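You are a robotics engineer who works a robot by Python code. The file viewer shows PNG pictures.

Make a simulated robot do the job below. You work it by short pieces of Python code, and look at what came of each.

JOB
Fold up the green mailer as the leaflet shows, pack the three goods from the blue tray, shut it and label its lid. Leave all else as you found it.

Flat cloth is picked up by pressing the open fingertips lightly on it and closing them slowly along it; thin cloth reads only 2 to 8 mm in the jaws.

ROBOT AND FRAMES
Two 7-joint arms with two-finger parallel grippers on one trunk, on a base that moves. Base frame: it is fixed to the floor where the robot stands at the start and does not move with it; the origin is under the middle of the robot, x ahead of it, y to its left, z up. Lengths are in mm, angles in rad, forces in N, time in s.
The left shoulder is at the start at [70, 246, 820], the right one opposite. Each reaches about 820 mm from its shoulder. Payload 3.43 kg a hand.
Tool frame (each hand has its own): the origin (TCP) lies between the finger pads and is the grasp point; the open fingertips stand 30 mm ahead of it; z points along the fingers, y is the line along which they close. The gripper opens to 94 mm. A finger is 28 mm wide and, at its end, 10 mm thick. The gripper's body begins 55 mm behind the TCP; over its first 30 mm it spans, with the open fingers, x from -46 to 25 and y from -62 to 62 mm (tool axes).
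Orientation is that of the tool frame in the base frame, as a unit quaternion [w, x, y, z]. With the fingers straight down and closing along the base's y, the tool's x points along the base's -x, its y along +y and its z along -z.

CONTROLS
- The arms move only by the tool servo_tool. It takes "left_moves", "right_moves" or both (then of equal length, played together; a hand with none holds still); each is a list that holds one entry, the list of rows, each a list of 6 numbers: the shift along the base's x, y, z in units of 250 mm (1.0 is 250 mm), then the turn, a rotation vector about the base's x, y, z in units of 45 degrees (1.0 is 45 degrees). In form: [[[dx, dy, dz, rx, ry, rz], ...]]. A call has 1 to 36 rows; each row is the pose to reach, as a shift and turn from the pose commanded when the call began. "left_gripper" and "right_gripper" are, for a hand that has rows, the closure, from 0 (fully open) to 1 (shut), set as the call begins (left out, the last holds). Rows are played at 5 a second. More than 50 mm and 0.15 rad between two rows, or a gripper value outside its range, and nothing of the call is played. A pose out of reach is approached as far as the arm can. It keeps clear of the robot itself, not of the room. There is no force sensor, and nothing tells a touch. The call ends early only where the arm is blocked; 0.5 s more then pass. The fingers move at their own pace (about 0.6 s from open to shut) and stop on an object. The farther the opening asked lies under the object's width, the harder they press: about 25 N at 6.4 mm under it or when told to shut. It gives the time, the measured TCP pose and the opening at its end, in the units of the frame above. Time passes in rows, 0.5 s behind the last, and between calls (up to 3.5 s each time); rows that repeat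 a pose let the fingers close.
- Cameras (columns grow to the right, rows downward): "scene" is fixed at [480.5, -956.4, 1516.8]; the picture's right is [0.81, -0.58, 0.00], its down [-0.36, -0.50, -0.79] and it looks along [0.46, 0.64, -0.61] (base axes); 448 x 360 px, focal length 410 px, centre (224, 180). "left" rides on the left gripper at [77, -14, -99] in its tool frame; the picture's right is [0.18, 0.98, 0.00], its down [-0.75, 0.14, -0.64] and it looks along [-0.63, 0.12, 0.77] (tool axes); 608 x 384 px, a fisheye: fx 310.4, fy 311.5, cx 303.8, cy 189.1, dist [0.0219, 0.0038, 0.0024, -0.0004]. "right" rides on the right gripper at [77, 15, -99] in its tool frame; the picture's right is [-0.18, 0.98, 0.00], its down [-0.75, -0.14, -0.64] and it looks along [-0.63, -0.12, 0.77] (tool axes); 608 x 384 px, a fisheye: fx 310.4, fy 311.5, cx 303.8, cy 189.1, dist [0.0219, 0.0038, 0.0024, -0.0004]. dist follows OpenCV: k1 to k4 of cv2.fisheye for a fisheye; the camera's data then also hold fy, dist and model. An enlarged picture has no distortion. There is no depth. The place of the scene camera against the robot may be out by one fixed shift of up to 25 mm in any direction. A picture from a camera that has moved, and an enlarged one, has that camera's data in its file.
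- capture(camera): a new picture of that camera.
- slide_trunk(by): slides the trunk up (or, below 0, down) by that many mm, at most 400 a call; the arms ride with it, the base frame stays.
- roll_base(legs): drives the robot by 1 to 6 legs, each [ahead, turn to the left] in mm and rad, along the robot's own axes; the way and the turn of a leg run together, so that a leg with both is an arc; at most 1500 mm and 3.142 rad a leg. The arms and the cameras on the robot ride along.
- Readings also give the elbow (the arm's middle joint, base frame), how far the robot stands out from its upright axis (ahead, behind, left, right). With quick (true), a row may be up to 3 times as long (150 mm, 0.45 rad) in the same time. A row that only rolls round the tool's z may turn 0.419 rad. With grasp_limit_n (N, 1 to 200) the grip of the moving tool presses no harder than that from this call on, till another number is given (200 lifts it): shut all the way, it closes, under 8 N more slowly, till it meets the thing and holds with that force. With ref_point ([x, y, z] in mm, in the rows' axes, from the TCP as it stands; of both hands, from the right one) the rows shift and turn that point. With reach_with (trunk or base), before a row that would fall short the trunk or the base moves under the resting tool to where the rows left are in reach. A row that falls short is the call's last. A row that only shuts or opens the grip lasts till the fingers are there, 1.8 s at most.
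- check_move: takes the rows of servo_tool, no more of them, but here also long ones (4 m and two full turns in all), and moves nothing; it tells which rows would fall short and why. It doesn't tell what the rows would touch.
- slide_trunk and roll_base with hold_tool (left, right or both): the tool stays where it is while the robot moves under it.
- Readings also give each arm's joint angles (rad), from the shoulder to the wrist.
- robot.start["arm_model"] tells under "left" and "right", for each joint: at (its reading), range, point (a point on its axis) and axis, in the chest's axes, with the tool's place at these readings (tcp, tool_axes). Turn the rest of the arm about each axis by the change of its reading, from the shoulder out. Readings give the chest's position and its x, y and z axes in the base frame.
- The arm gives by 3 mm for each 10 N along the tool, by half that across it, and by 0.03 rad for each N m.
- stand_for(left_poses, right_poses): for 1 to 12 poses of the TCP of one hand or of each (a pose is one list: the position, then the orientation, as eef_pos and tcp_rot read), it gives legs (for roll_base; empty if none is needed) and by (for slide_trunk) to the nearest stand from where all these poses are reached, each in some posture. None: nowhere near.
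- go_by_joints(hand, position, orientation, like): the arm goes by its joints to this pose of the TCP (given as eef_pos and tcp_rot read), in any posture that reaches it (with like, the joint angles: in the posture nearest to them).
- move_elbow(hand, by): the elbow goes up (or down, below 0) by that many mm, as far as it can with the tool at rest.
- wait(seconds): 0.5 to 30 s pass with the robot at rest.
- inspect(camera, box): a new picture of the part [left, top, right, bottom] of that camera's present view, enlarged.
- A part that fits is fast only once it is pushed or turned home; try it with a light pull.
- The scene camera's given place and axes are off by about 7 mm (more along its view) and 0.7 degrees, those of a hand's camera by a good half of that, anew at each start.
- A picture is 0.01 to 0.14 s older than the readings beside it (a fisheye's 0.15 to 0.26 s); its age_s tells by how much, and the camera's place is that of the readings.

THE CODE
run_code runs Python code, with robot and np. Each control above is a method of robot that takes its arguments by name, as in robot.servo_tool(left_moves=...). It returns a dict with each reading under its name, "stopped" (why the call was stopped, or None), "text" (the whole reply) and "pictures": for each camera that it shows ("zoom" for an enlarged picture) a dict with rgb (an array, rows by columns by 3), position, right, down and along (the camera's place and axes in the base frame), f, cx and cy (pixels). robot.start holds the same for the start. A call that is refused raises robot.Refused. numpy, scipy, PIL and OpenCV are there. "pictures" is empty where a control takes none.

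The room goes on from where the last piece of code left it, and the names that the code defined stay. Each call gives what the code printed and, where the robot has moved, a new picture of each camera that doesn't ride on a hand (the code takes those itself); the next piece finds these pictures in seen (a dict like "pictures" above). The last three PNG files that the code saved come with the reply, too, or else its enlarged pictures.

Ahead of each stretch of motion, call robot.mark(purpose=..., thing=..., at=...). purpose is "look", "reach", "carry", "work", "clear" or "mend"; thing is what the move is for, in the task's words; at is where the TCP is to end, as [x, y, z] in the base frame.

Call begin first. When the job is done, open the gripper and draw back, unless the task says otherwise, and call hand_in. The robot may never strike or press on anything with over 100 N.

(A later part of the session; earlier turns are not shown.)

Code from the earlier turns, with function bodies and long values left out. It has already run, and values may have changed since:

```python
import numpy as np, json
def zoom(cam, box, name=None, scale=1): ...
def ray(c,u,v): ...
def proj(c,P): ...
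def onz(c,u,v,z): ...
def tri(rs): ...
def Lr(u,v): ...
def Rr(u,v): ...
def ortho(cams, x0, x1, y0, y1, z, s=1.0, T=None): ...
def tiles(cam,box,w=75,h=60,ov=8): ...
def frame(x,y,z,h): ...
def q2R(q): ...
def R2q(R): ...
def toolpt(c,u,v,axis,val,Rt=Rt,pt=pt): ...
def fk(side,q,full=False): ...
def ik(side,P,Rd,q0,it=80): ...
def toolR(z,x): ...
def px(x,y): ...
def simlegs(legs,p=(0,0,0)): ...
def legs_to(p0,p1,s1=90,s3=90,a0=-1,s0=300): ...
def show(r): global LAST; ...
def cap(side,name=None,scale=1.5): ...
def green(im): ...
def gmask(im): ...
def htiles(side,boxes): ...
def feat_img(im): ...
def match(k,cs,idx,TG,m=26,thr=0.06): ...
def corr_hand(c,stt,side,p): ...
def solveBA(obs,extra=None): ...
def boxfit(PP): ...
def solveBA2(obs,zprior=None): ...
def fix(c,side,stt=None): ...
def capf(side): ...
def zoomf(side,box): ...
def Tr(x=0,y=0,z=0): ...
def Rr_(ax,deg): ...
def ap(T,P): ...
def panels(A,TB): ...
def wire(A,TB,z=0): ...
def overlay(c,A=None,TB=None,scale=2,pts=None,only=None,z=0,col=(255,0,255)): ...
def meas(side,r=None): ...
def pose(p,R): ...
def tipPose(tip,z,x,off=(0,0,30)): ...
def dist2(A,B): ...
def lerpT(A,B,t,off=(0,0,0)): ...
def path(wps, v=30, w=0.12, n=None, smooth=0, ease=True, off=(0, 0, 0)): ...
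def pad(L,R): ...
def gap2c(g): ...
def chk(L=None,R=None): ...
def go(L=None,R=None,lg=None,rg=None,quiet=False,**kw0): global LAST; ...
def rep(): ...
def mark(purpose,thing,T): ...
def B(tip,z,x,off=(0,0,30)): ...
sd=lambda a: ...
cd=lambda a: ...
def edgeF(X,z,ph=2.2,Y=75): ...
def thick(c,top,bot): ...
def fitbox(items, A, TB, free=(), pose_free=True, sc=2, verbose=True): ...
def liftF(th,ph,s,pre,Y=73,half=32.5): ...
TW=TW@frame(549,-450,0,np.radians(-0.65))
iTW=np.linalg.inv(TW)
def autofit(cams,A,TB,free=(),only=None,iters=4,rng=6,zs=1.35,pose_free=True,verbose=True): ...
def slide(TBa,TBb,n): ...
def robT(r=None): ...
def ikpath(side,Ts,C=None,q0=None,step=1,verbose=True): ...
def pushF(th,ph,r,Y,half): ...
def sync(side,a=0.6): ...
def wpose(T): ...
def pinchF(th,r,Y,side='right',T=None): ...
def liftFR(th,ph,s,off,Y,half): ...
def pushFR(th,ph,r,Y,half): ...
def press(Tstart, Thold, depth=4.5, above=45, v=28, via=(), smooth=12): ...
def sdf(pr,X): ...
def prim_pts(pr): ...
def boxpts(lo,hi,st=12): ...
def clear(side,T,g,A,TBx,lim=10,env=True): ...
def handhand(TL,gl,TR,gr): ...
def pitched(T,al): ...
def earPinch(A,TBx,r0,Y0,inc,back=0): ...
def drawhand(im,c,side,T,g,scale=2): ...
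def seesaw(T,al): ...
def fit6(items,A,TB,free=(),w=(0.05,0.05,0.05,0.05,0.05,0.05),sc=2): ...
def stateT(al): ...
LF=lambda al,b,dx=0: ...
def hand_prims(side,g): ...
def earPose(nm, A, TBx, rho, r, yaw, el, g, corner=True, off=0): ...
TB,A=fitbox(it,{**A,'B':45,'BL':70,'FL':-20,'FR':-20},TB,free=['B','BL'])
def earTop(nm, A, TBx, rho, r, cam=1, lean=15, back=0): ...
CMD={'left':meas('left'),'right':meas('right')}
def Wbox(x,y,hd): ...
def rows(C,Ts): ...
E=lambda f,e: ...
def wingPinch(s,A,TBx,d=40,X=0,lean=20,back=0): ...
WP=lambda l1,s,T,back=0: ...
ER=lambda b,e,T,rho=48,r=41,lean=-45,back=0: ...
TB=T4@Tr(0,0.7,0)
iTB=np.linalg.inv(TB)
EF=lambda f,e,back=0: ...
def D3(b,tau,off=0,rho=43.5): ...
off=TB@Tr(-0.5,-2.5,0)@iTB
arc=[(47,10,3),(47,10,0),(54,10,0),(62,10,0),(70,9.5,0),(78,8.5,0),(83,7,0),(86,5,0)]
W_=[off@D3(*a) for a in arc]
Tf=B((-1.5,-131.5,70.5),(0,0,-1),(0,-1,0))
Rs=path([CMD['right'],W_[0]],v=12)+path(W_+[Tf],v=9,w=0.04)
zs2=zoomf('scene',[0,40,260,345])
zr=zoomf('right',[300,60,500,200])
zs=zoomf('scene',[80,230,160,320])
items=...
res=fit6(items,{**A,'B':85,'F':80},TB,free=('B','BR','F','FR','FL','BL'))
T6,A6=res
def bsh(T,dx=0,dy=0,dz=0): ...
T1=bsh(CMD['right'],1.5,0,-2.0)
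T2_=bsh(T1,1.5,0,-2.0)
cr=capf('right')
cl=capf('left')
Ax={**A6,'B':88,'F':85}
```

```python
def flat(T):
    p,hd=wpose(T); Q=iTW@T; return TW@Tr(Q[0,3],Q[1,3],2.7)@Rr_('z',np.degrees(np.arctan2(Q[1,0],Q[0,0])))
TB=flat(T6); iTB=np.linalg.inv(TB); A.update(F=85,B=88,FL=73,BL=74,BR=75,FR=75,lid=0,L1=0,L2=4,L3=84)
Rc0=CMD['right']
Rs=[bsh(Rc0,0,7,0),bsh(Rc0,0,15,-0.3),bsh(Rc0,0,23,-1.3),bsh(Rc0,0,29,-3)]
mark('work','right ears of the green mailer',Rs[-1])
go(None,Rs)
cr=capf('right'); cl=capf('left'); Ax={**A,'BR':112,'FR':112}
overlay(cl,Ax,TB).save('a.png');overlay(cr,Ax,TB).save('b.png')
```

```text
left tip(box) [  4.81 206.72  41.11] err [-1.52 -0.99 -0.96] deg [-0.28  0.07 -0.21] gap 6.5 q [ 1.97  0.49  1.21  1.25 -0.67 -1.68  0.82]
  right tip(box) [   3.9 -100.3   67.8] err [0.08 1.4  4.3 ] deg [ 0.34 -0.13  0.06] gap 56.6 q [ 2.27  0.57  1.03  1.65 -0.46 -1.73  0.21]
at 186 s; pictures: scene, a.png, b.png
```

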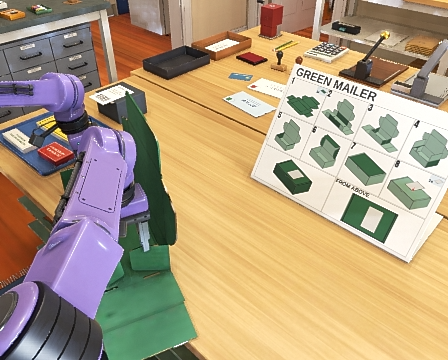

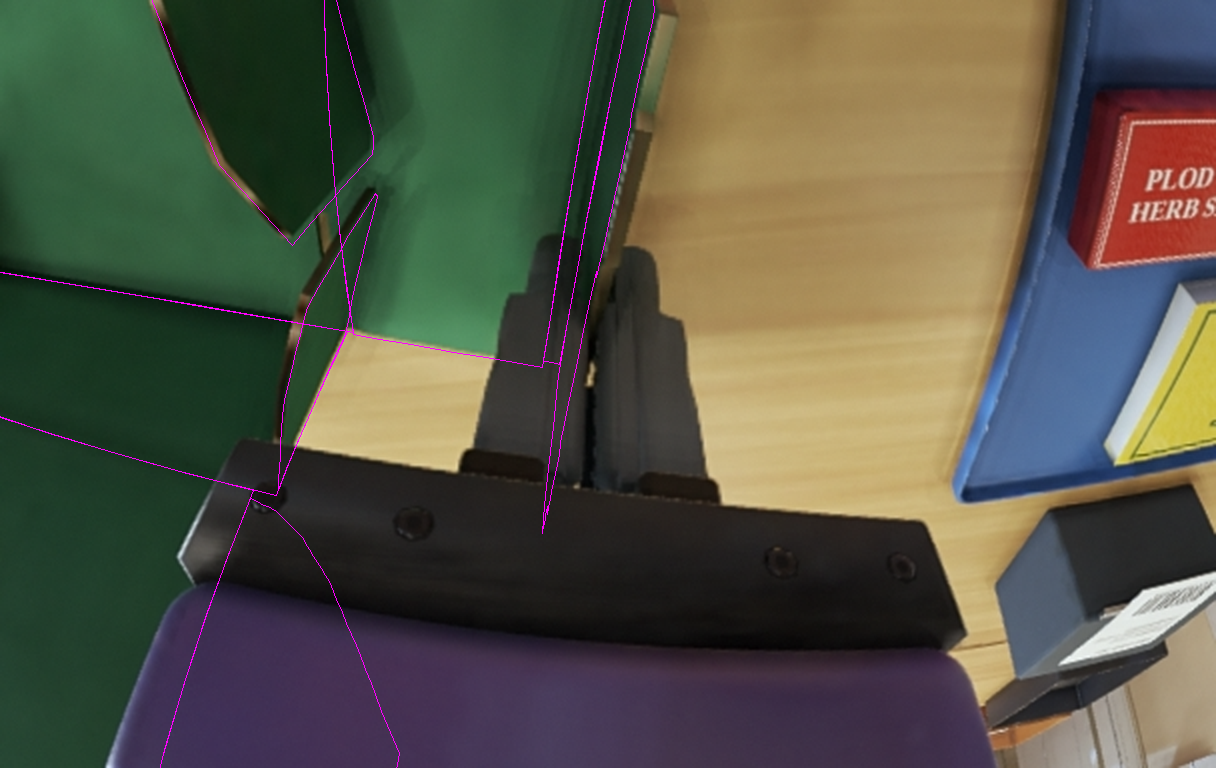

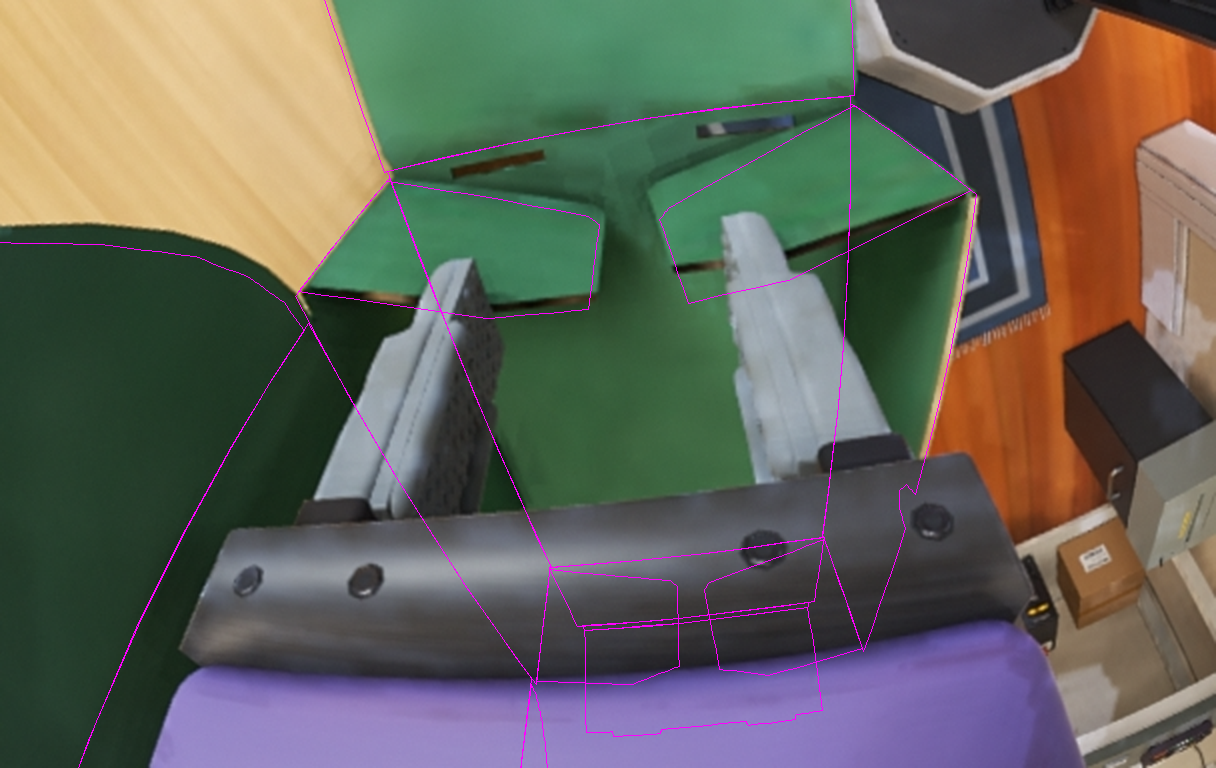

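```python
A.update(BR=108,FR=104,lid=-3)
WL=lambda l1,l3,l2=4,back=0:wingPinch('L',{'L1':l1,'L2':l2,'L3':l3},TB,d=42,X=6,lean=8,back=back)
N0=WL(0,84); dL=CMD['left'][:3,3]-N0[:3,3]; print(TB[:3,:3].T@dL, np.degrees(dist2(N0,CMD['left'])[1]))
offL=pose(dL*np.array([1,1,0]),np.eye(3))
Ls=path([CMD['left']]+[offL@WL(a,b) for a,b in [(4,84),(10,84),(17,83),(25,80)]],v=10,w=0.08)
print(handhand(Ls[-1],7,CMD['right'],57))
mark('work','left side wall of the green mailer',Ls[-1])
go(Ls,None)
cr=capf('right'); cl=capf('left'); Ax={**A,'L1':25,'L3':80}; zs=zoomf('scene',[20,80,220,320])
overlay(cl,Ax,TB).save('a.png');overlay(cr,Ax,TB).save('b.png'); overlay(zs,Ax,TB).save('c.png')
```

```text
[0.37 3.1  1.  ] 0.1908730140425958
104
  left tip(box) [  5.74 185.58  73.03] err [-0.62  0.72 -0.66] deg [ 0.17  0.1  -0.27] gap 6.5 q [ 2.11  0.3   1.11  1.3  -0.78 -1.81  1.04]
  right tip(box) [   5.73 -100.59   68.4 ] err [1.64 1.18 4.9 ] deg [ 0.22 -0.63 -0.03] gap 58.2 q [ 2.27  0.57  1.03  1.66 -0.47 -1.73  0.21]
at 187 s; pictures: scene, a.png, b.png, c.png
```

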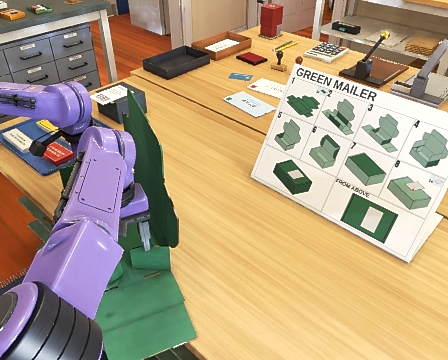

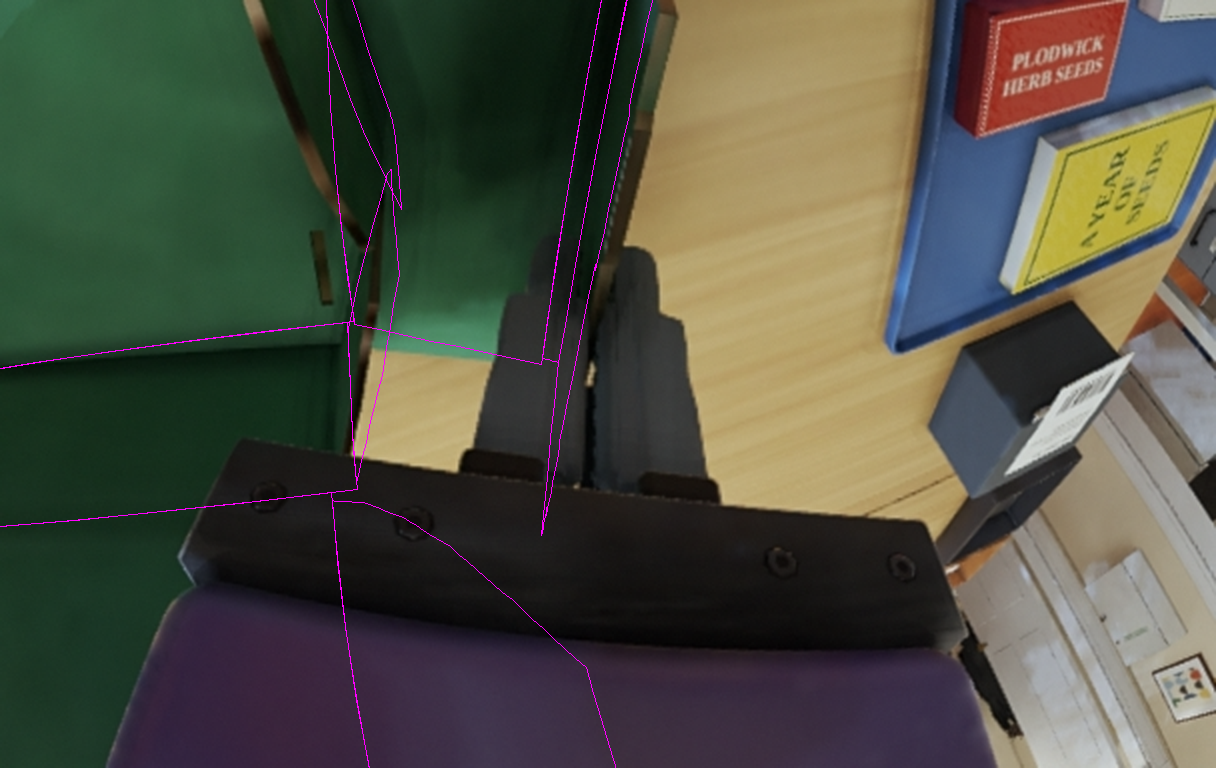

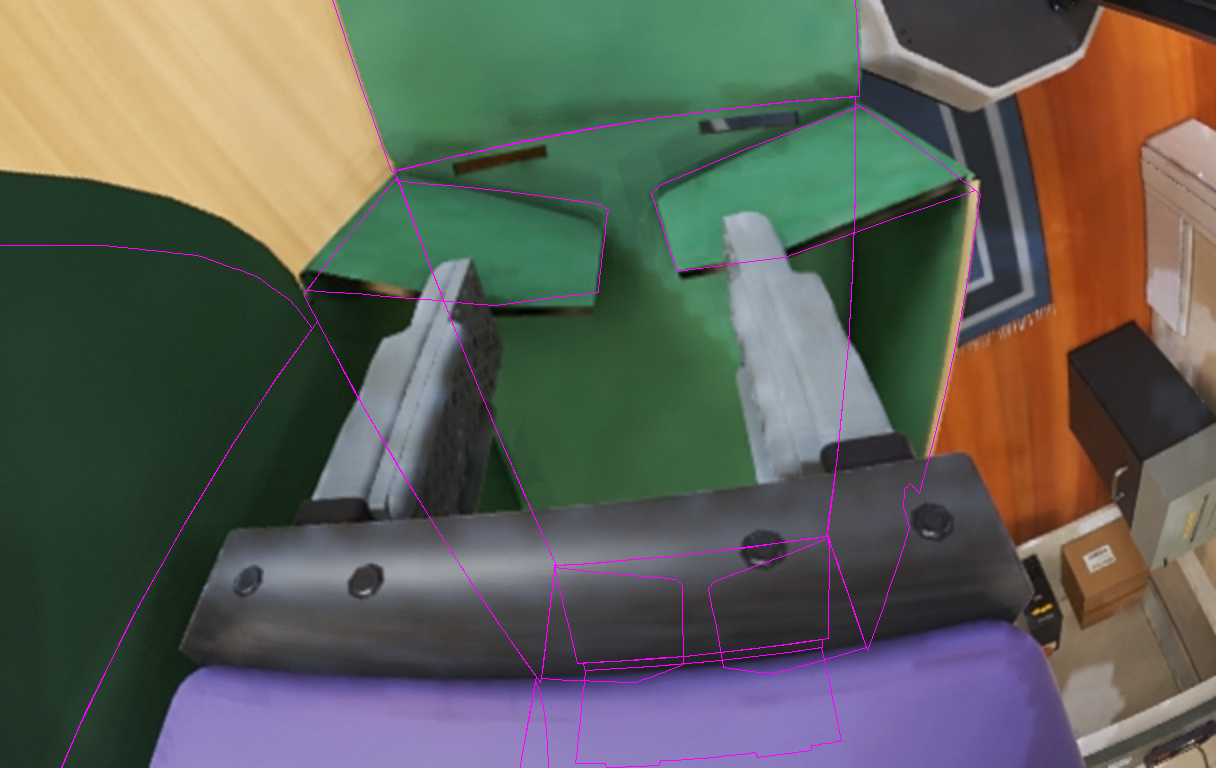

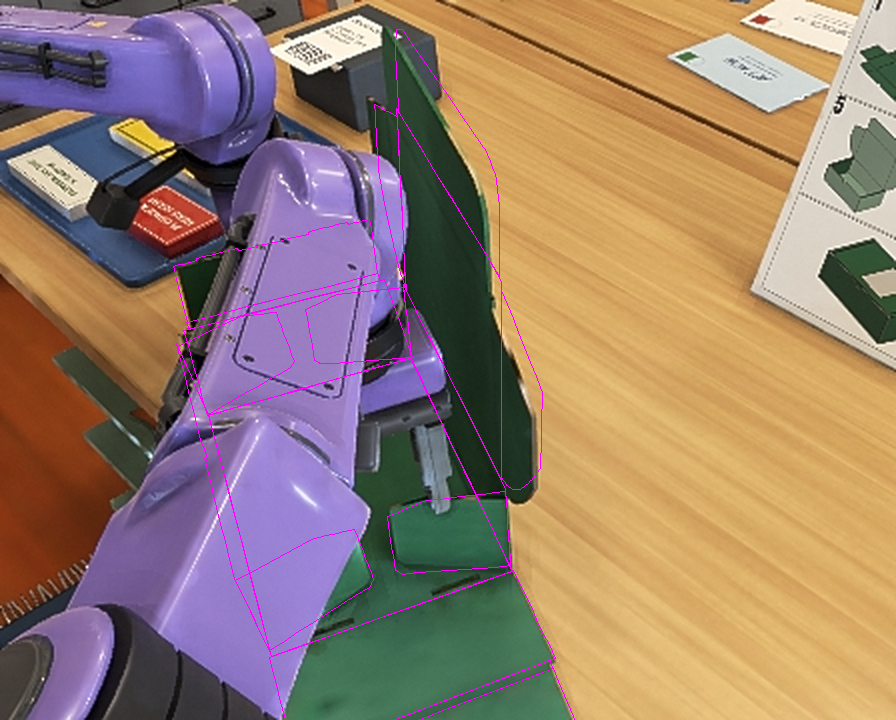

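```python
items=[(cr,(396,172),'base',(78.7,-120.7,0)),(cr,(857,100),'base',(-78.7,-120.7,0)),(cr,(302,274),'B',(74.7,-118.2,0)),(cr,(975,178),'F',(74.7,118.2,0)),
(cr,(455,169),'base',(57.2,-115.3,1.35)),(cr,(546,151),'base',(24.8,-115.3,1.35)),(cr,(699,127),'base',(-24.8,-115.3,1.35)),(cr,(797,118),'base',(-57.2,-115.3,1.35)),
(cl,(317,232),'base',(24.8,115.3,1.35)),(cl,(327,303),'base',(57.2,115.3,1.35)),(cl,(343,345),'base',(77.4,117,1.35)),(cl,(495,358),'L1',(58,-80,0))]
T7,A7=fit6(items[:-1],{**A,'L1':12,'L3':88},TB,free=('B','F'))
hz=ap(meas('left'),(0,0,30)); print(ap(np.linalg.inv(T7),hz), ap(iTB@T7,(0,120.7,0)))
hin=ap(np.linalg.inv(T7)@meas('left')@np.linalg.inv(WL(25,80))@panels({'L1':25,'L2':4,'L3':80},TB)['L3'][0],(0,0,0)); print(hin, np.degrees(np.arctan2(hin[2]+1.35,hin[1]-120.7)),np.hypot(hin[2]+1.35,hin[1]-120.7))
overlay(cl,{**A7,'L1':10,'L3':91},T7).save('a.png');overlay(cr,A7,T7).save('b.png'); overlay(zs,A7,T7).save('c.png')
```

```text
shift [-0.35 -1.08  7.65] rot deg [3.32 1.53 0.17] {'B': 90.5, 'F': 86.4} res [1.37 1.53 0.3  0.3  0.52 0.39 0.65 0.2  0.4  1.45 0.36]
[  5.05 190.12  54.6 ] [ -0.62 119.42  14.65]
[  0.15 201.63  14.06] 10.784101383442435 82.38190464375245
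at 187 s; pictures: a.png, b.png, c.png
```

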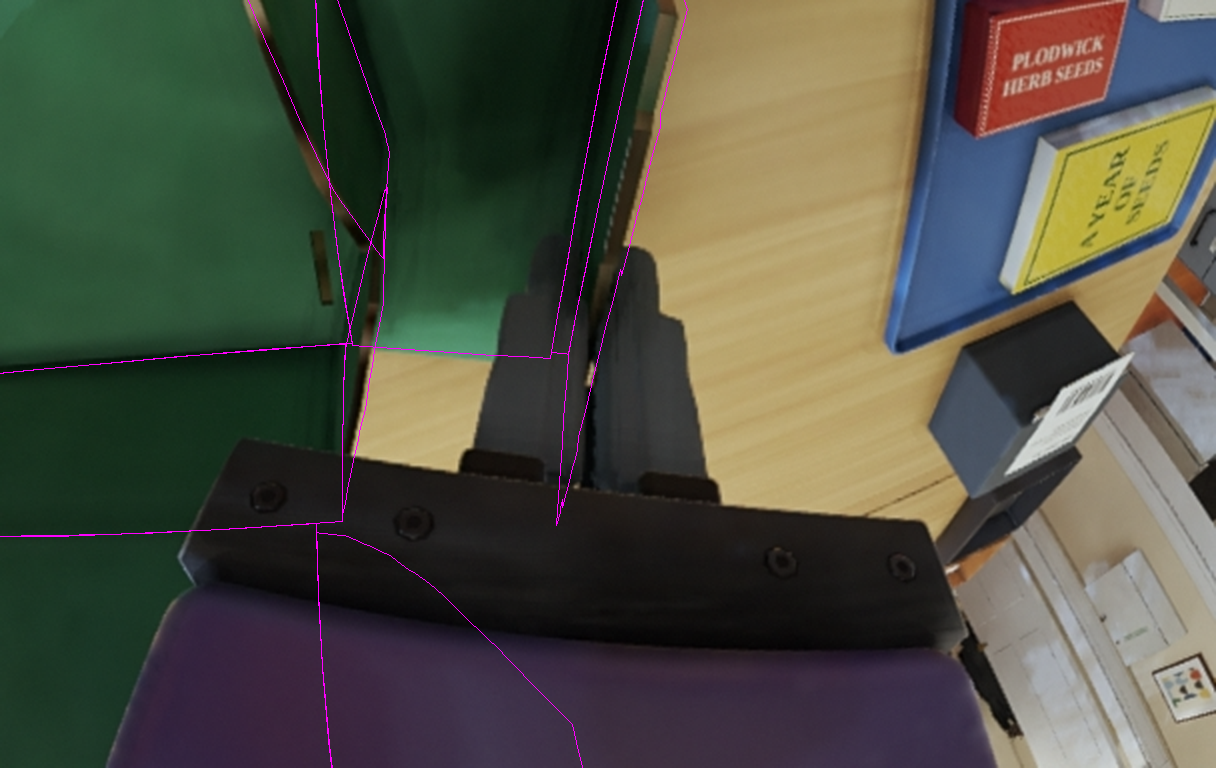

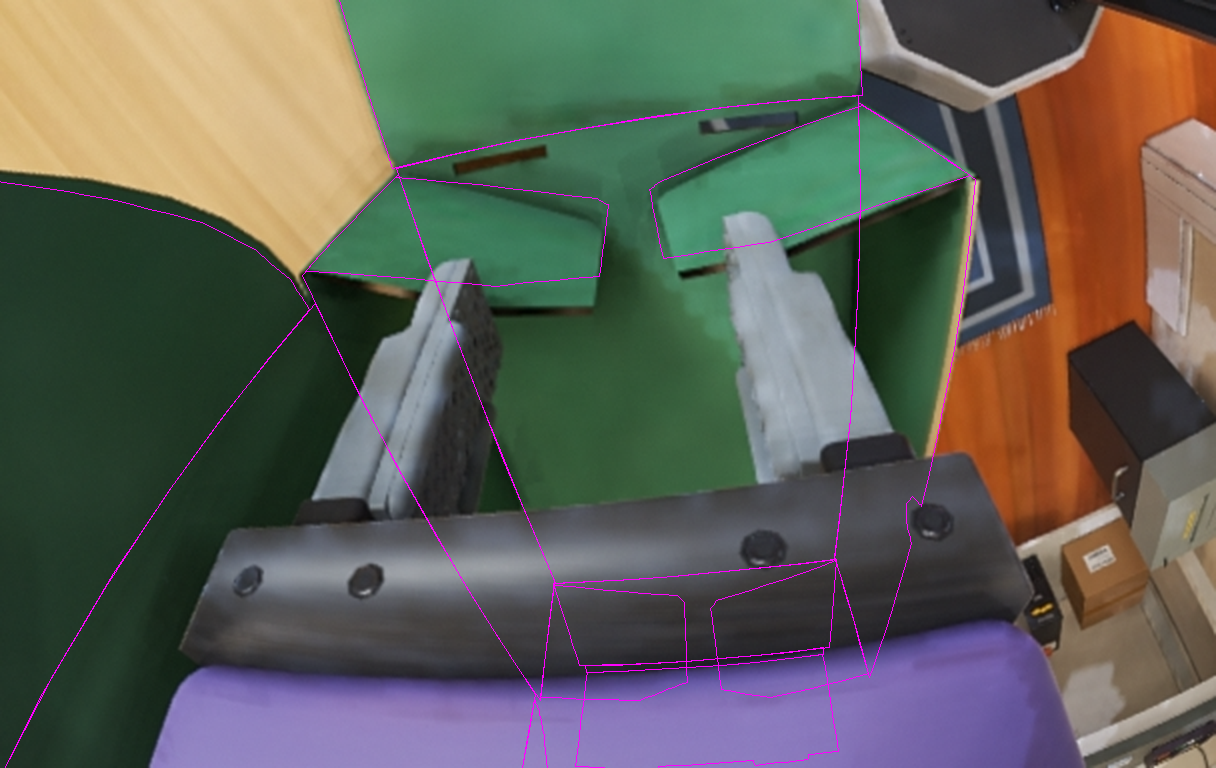

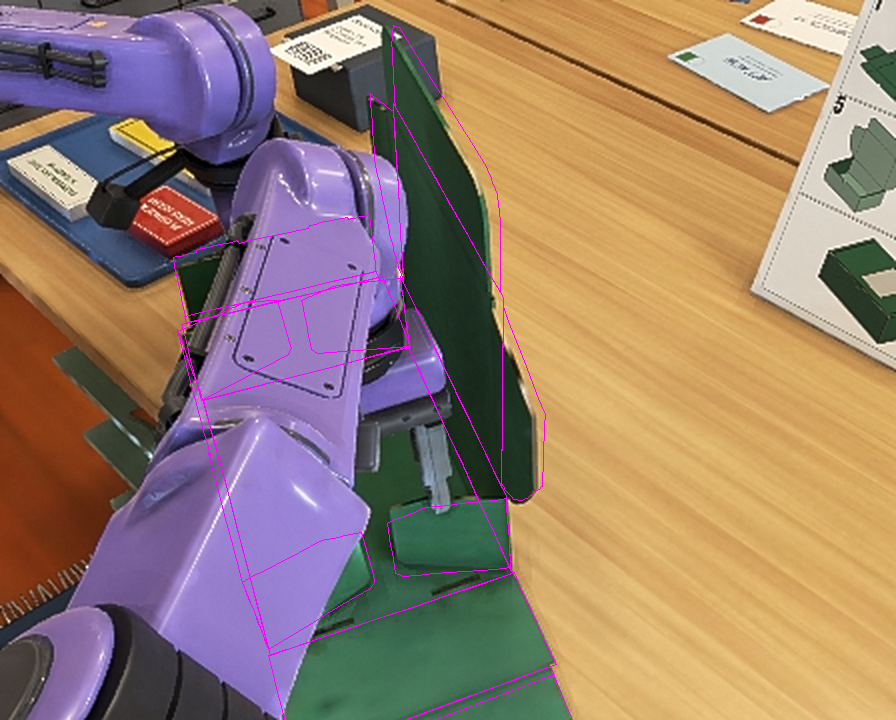

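```python
Ls=path([CMD['left']]+[offL@WL(a,b) for a,b in [(31,76),(38,70),(45,64)]],v=9,w=0.08)
print(handhand(Ls[-1],7,CMD['right'],57))
mark('work','left side wall of the green mailer',Ls[-1])
go(Ls,None)
cr=capf('right'); cl=capf('left'); Ax={**A,'L1':45,'L3':64,'B':90,'F':86}; zs=zoomf('scene',[20,80,220,320])
overlay(cl,Ax,TB).save('a.png');overlay(cr,Ax,TB).save('b.png'); overlay(zs,Ax,TB).save('c.png')
```

```text
72
  left tip(box) [  5.93 169.16  94.82] err [-0.45  3.3  -1.37] deg [ 0.87  0.14 -0.36] gap 7.0 q [ 2.16  0.21  1.08  1.28 -0.73 -1.88  1.09]
  right tip(box) [   8.73 -102.24   70.41] err [ 4.17 -0.39  6.9 ] deg [ 0.06 -1.54 -0.35] gap 59.9 q [ 2.28  0.57  1.03  1.66 -0.48 -1.72  0.22]
at 189 s; pictures: scene, a.png, b.png, c.png
```

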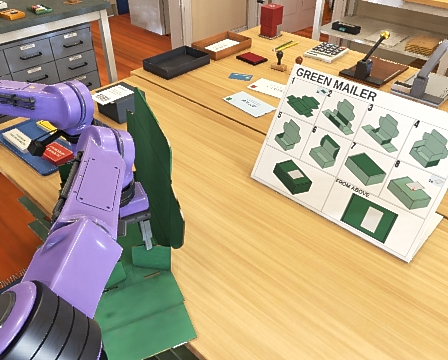

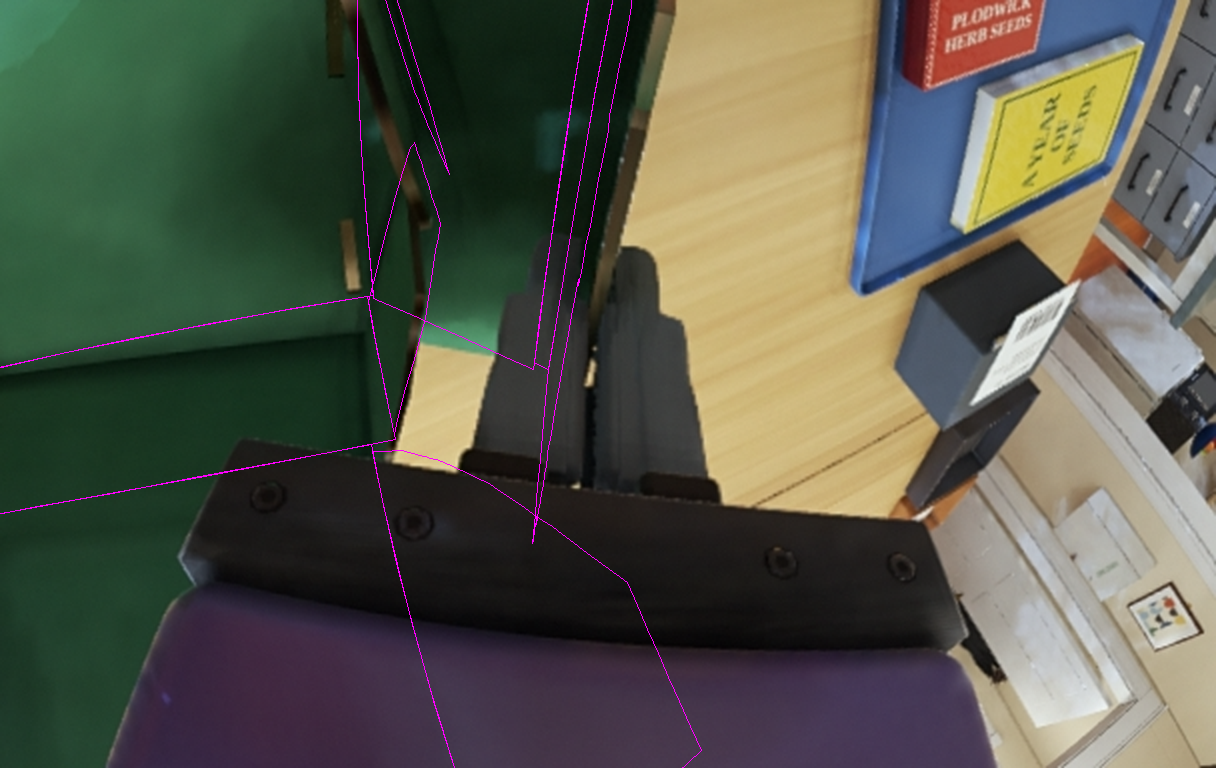

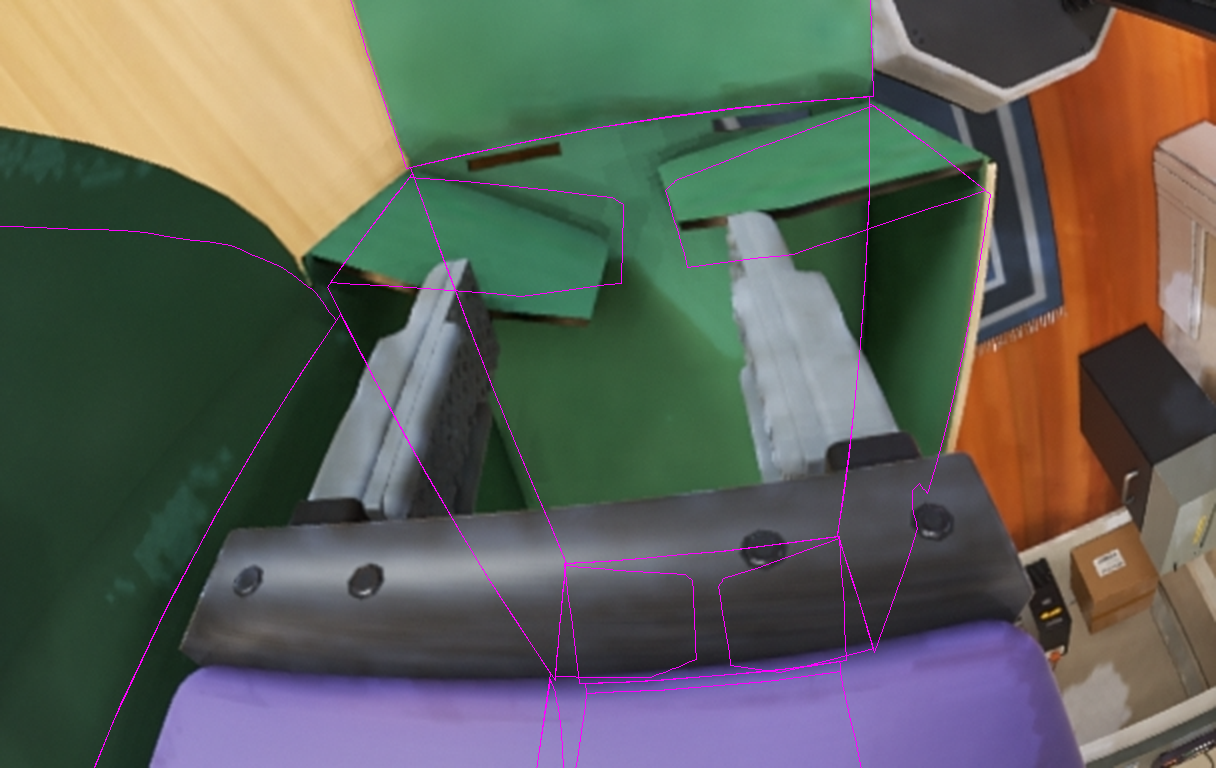

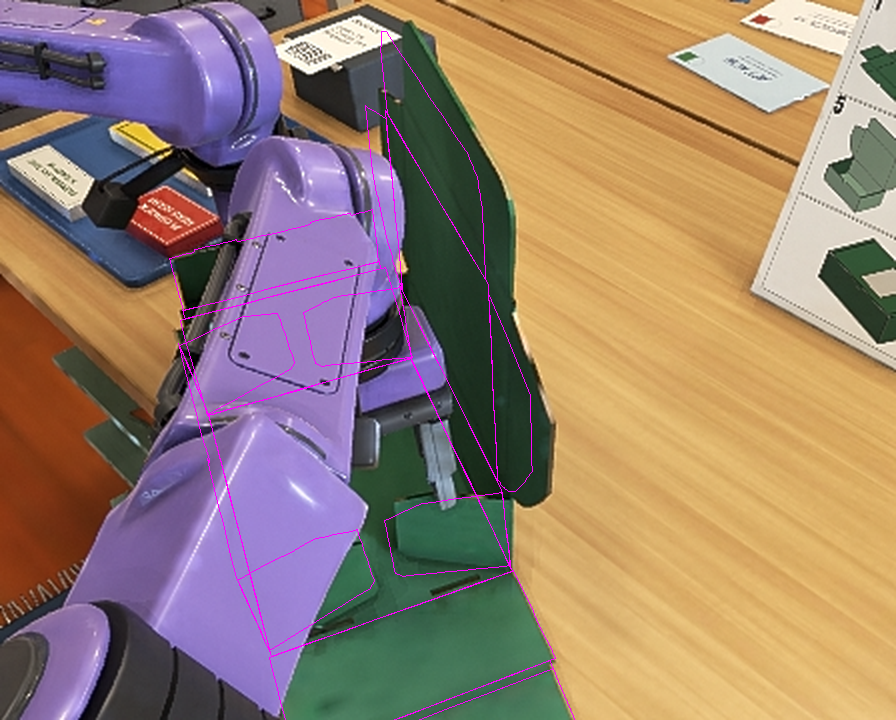

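```python
items=[(cr,(408,168),'base',(78.7,-120.7,0)),(cr,(872,98),'base',(-78.7,-120.7,0)),(cr,(305,258),'B',(74.7,-118.2,0)),(cr,(990,160),'F',(74.7,118.2,0)),
(cr,(469,165),'base',(57.2,-115.3,1.35)),(cr,(560,149),'base',(24.8,-115.3,1.35)),(cr,(713,125),'base',(-24.8,-115.3,1.35)),
(cr,(590,321),'BR',(74.7,57.5,0)),(cr,(679,227),'FR',(74.7,-57.5,0)),
(cl,(347,221),'base',(24.8,115.3,1.35)),(cl,(354,290),'base',(57.2,115.3,1.35)),(cl,(335,77),'base',(-24.8,115.3,1.35)),(cl,(366,333),'base',(77.4,117,1.35))]
T7,A7=fit6(items,{**A,'L1':20,'L3':88},TB,free=('B','F','BR','FR'))
def hinge(T): 
    hin=ap(np.linalg.inv(T)@meas('left')@np.linalg.inv(WL(25,80))@panels({'L1':25,'L2':4,'L3':80},TB)['L3'][0],(0,0,0)); return hin, np.degrees(np.arctan2(hin[2]+1.35,hin[1]-120.7)),np.hypot(hin[2]+1.35,hin[1]-120.7)
print(hinge(T7),ap(iTB@T7,(0,120.7,0)))
zl=zoomf('left',[180,0,360,200])
overlay(cl,{**A7,'L1':21,'L3':80},T7).save('a.png');overlay(cr,A7,T7).save('b.png'); overlay(zl,None,T7,scale=1).save('c.png')
```

```text
shift [-0.25 -1.75 11.1 ] rot deg [5.46 0.57 0.19] {'B': 87.5, 'F': 85.8, 'BR': 119.7, 'FR': 100.2} res [1.54 1.84 0.91 0.69 0.67 0.59 0.47 0.34 0.66 0.53 1.34 0.6  0.36]
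(array([  0.45, 191.4 ,  27.23]), np.float64(22.011112797313167), np.float64(76.26249897180719)) [ -0.59 118.4   22.59]
at 189 s; pictures: a.png, b.png, c.png
```

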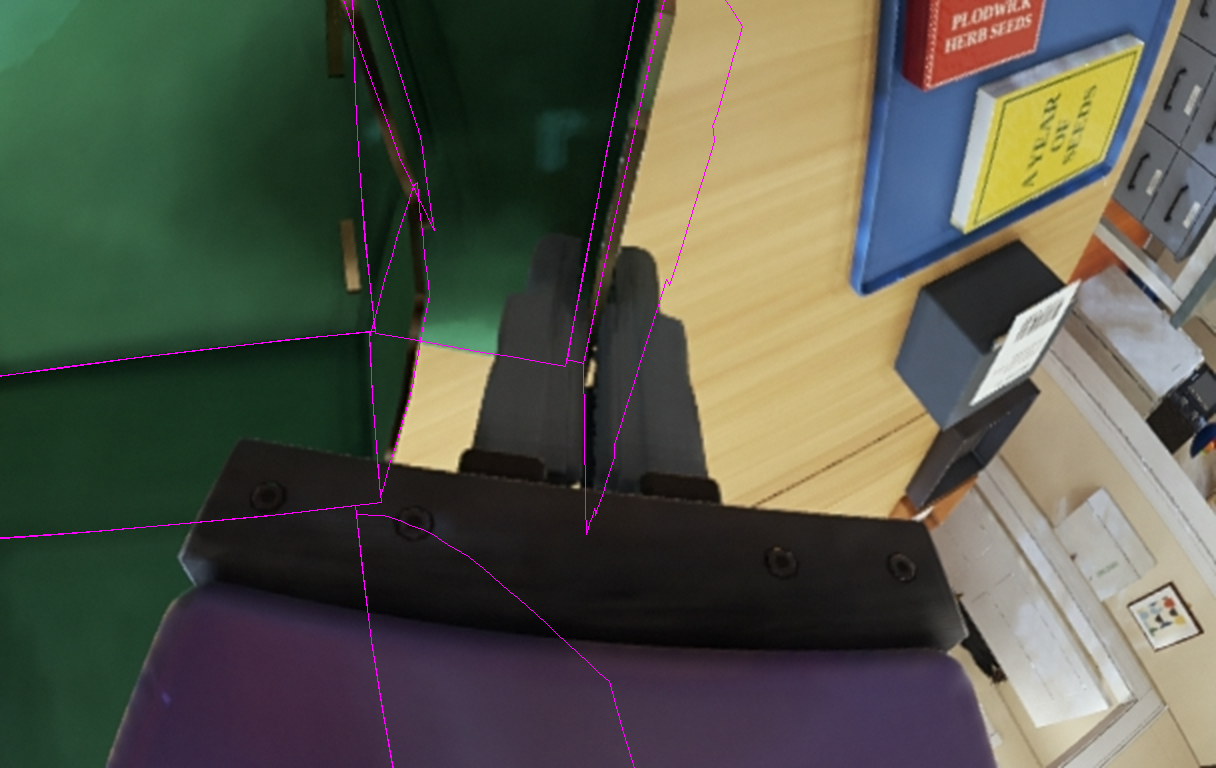

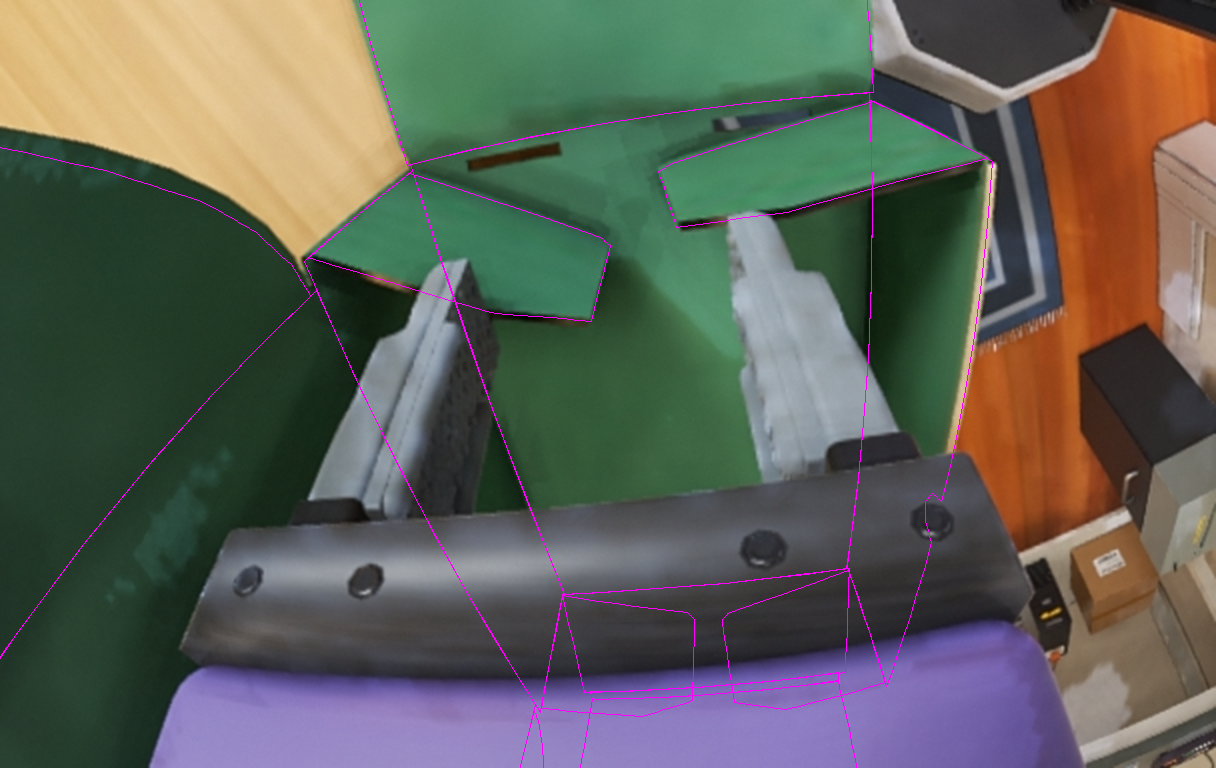

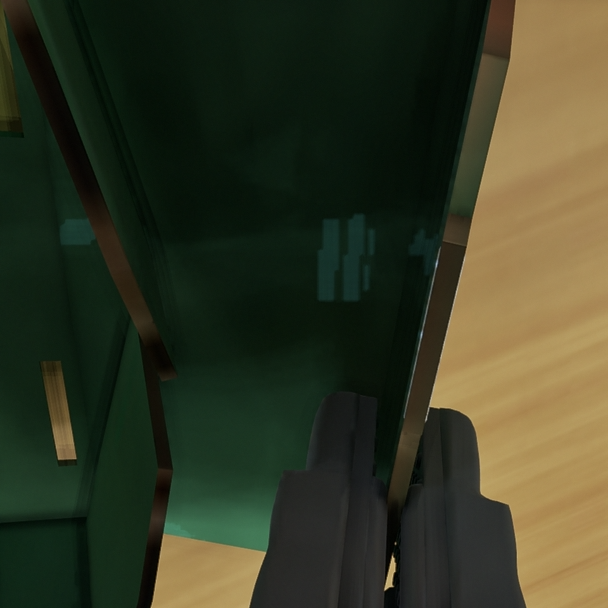

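```python
Rc1=CMD['right']
Rs=[bsh(Rc1,0,-5,4),bsh(Rc1,0,-11,7.5),bsh(Rc1,0,-18,10.5),bsh(Rc1,0,-24,12.5),bsh(Rc1,0,-27,13.5)]
mark('mend','right ears of the green mailer',Rs[-1])
go(None,Rs)
cr=capf('right'); cl=capf('left'); Ax={**A,'L1':45,'L3':64,'B':78,'F':78,'BR':78,'FR':76}; zs=zoomf('scene',[20,80,220,320])
overlay(cl,Ax,TB).save('a.png');overlay(cr,Ax,TB).save('b.png'); overlay(zs,Ax,TB).save('c.png')
```

```text
left tip(box) [  6.3  165.69  94.7 ] err [-0.01  0.33 -1.27] deg [-0.24  0.1   0.05] gap 6.5 q [ 2.16  0.21  1.09  1.27 -0.72 -1.87  1.09]
  right tip(box) [   5.15 -128.37   75.9 ] err [ 1.45  0.39 -1.1 ] deg [0.23 0.1  0.06] gap 58.3 q [ 2.32  0.65  1.    1.71 -0.45 -1.76  0.2 ]
at 190 s; pictures: scene, a.png, b.png, c.png
```

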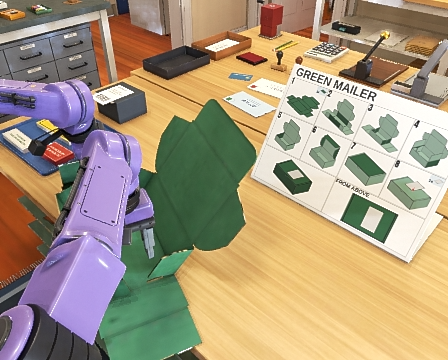

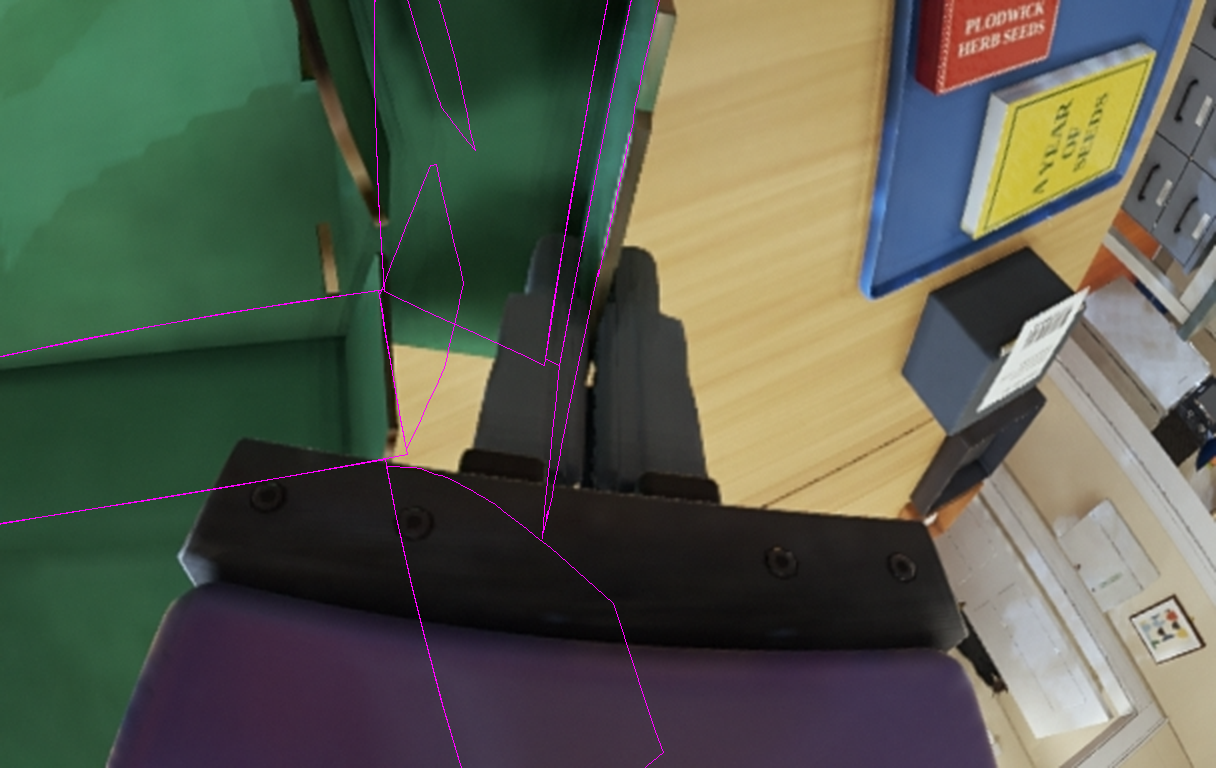

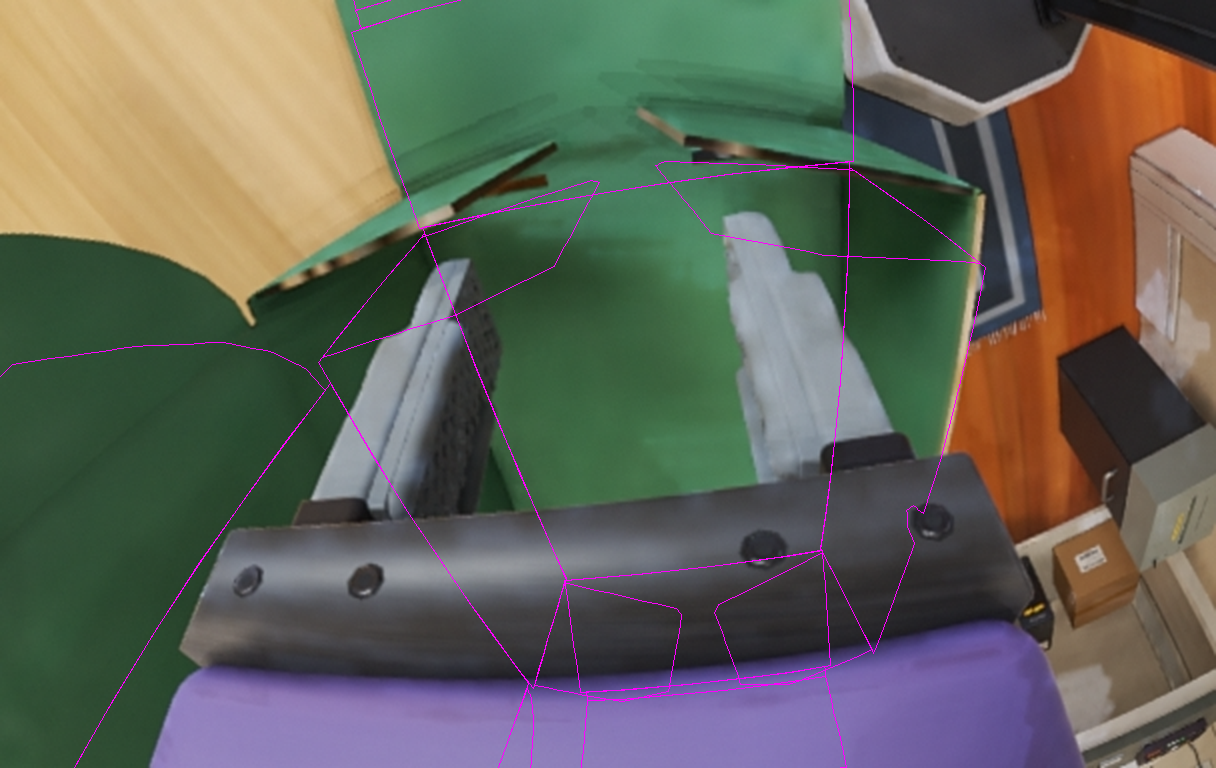

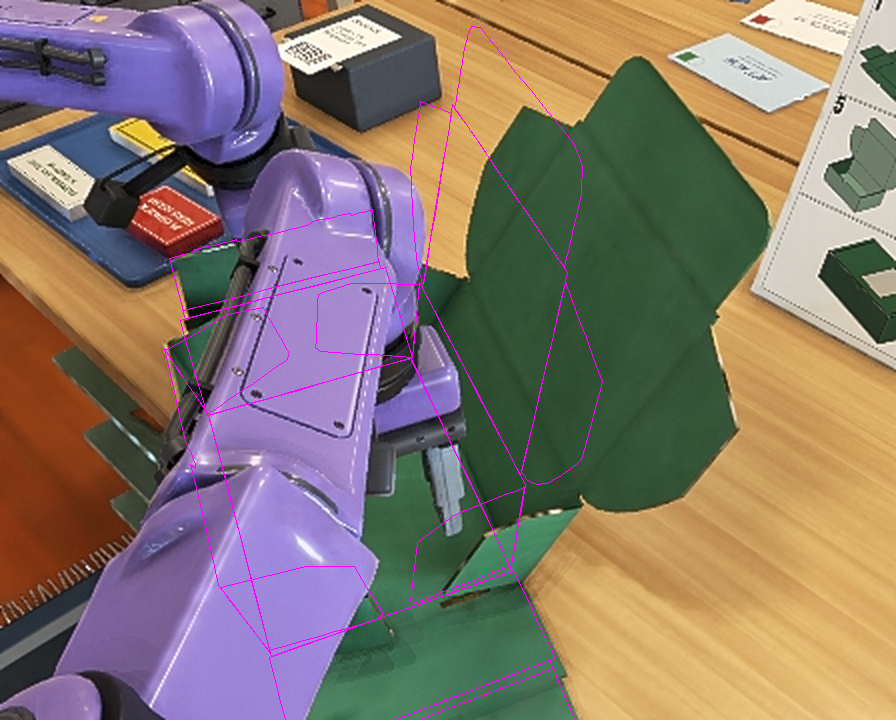

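```python
items=[(cr,(402,198),'R1',(0,80,0)),(cr,(843,130),'R1',(0,-80,0)),(cr,(250,302),'B',(74.7,-118.2,0)),(cr,(980,194),'F',(74.7,118.2,0)),
(cr,(547,181),'base',(24.8,-115.3,1.35)),(cr,(693,156),'base',(-24.8,-115.3,1.35)),
(cr,(453,212),'BR',(74.7,57.5,0)),(cr,(556,146),'BR',(74.7,7,0)),(cr,(686,141),'FR',(74.7,-57.5,0)),(cr,(640,111),'FR',(74.7,-7,0)),
(cl,(324,226),'base',(24.8,115.3,1.35)),(cl,(332,293),'base',(57.2,115.3,1.35)),(cl,(307,80),'base',(-24.8,115.3,1.35)),(cl,(345,338),'base',(77.4,117,1.35)),(cl,(381,222),'FL',(74.7,57.5,0))]
T7,A7=fit6(items[2:],{**A,'L1':20,'L3':88,'B':50,'F':78,'BR':76,'FR':76},TB,free=('B','F','BR','FR','FL'))
print(hinge(T7),ap(iTB@T7,(0,120.7,0)))
zl=zoomf('left',[180,0,360,200]); zs=zoomf('scene',[20,80,260,350])
overlay(cl,{**A7,'L1':20,'L3':82},T7).save('a.png');overlay(cr,A7,T7).save('b.png'); overlay(zs,A7,T7,scale=2).save('c.png')
```

```text
shift [  2.61 -14.75   9.8 ] rot deg [ 5.5  -0.51  0.05] {'B': 66.2, 'F': 78.9, 'BR': 77.7, 'FR': 75.1, 'FL': 74.9} res [0.71 0.57 1.17 0.56 0.35 0.59 0.2  0.74 1.21 1.46 0.86 0.74 0.31]
(array([ -1.9 , 200.22,  27.12]), np.float64(19.70202207950084), np.float64(84.46075682676883)) [  2.46 105.39  21.37]
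at 190 s; pictures: a.png, b.png, c.png
```

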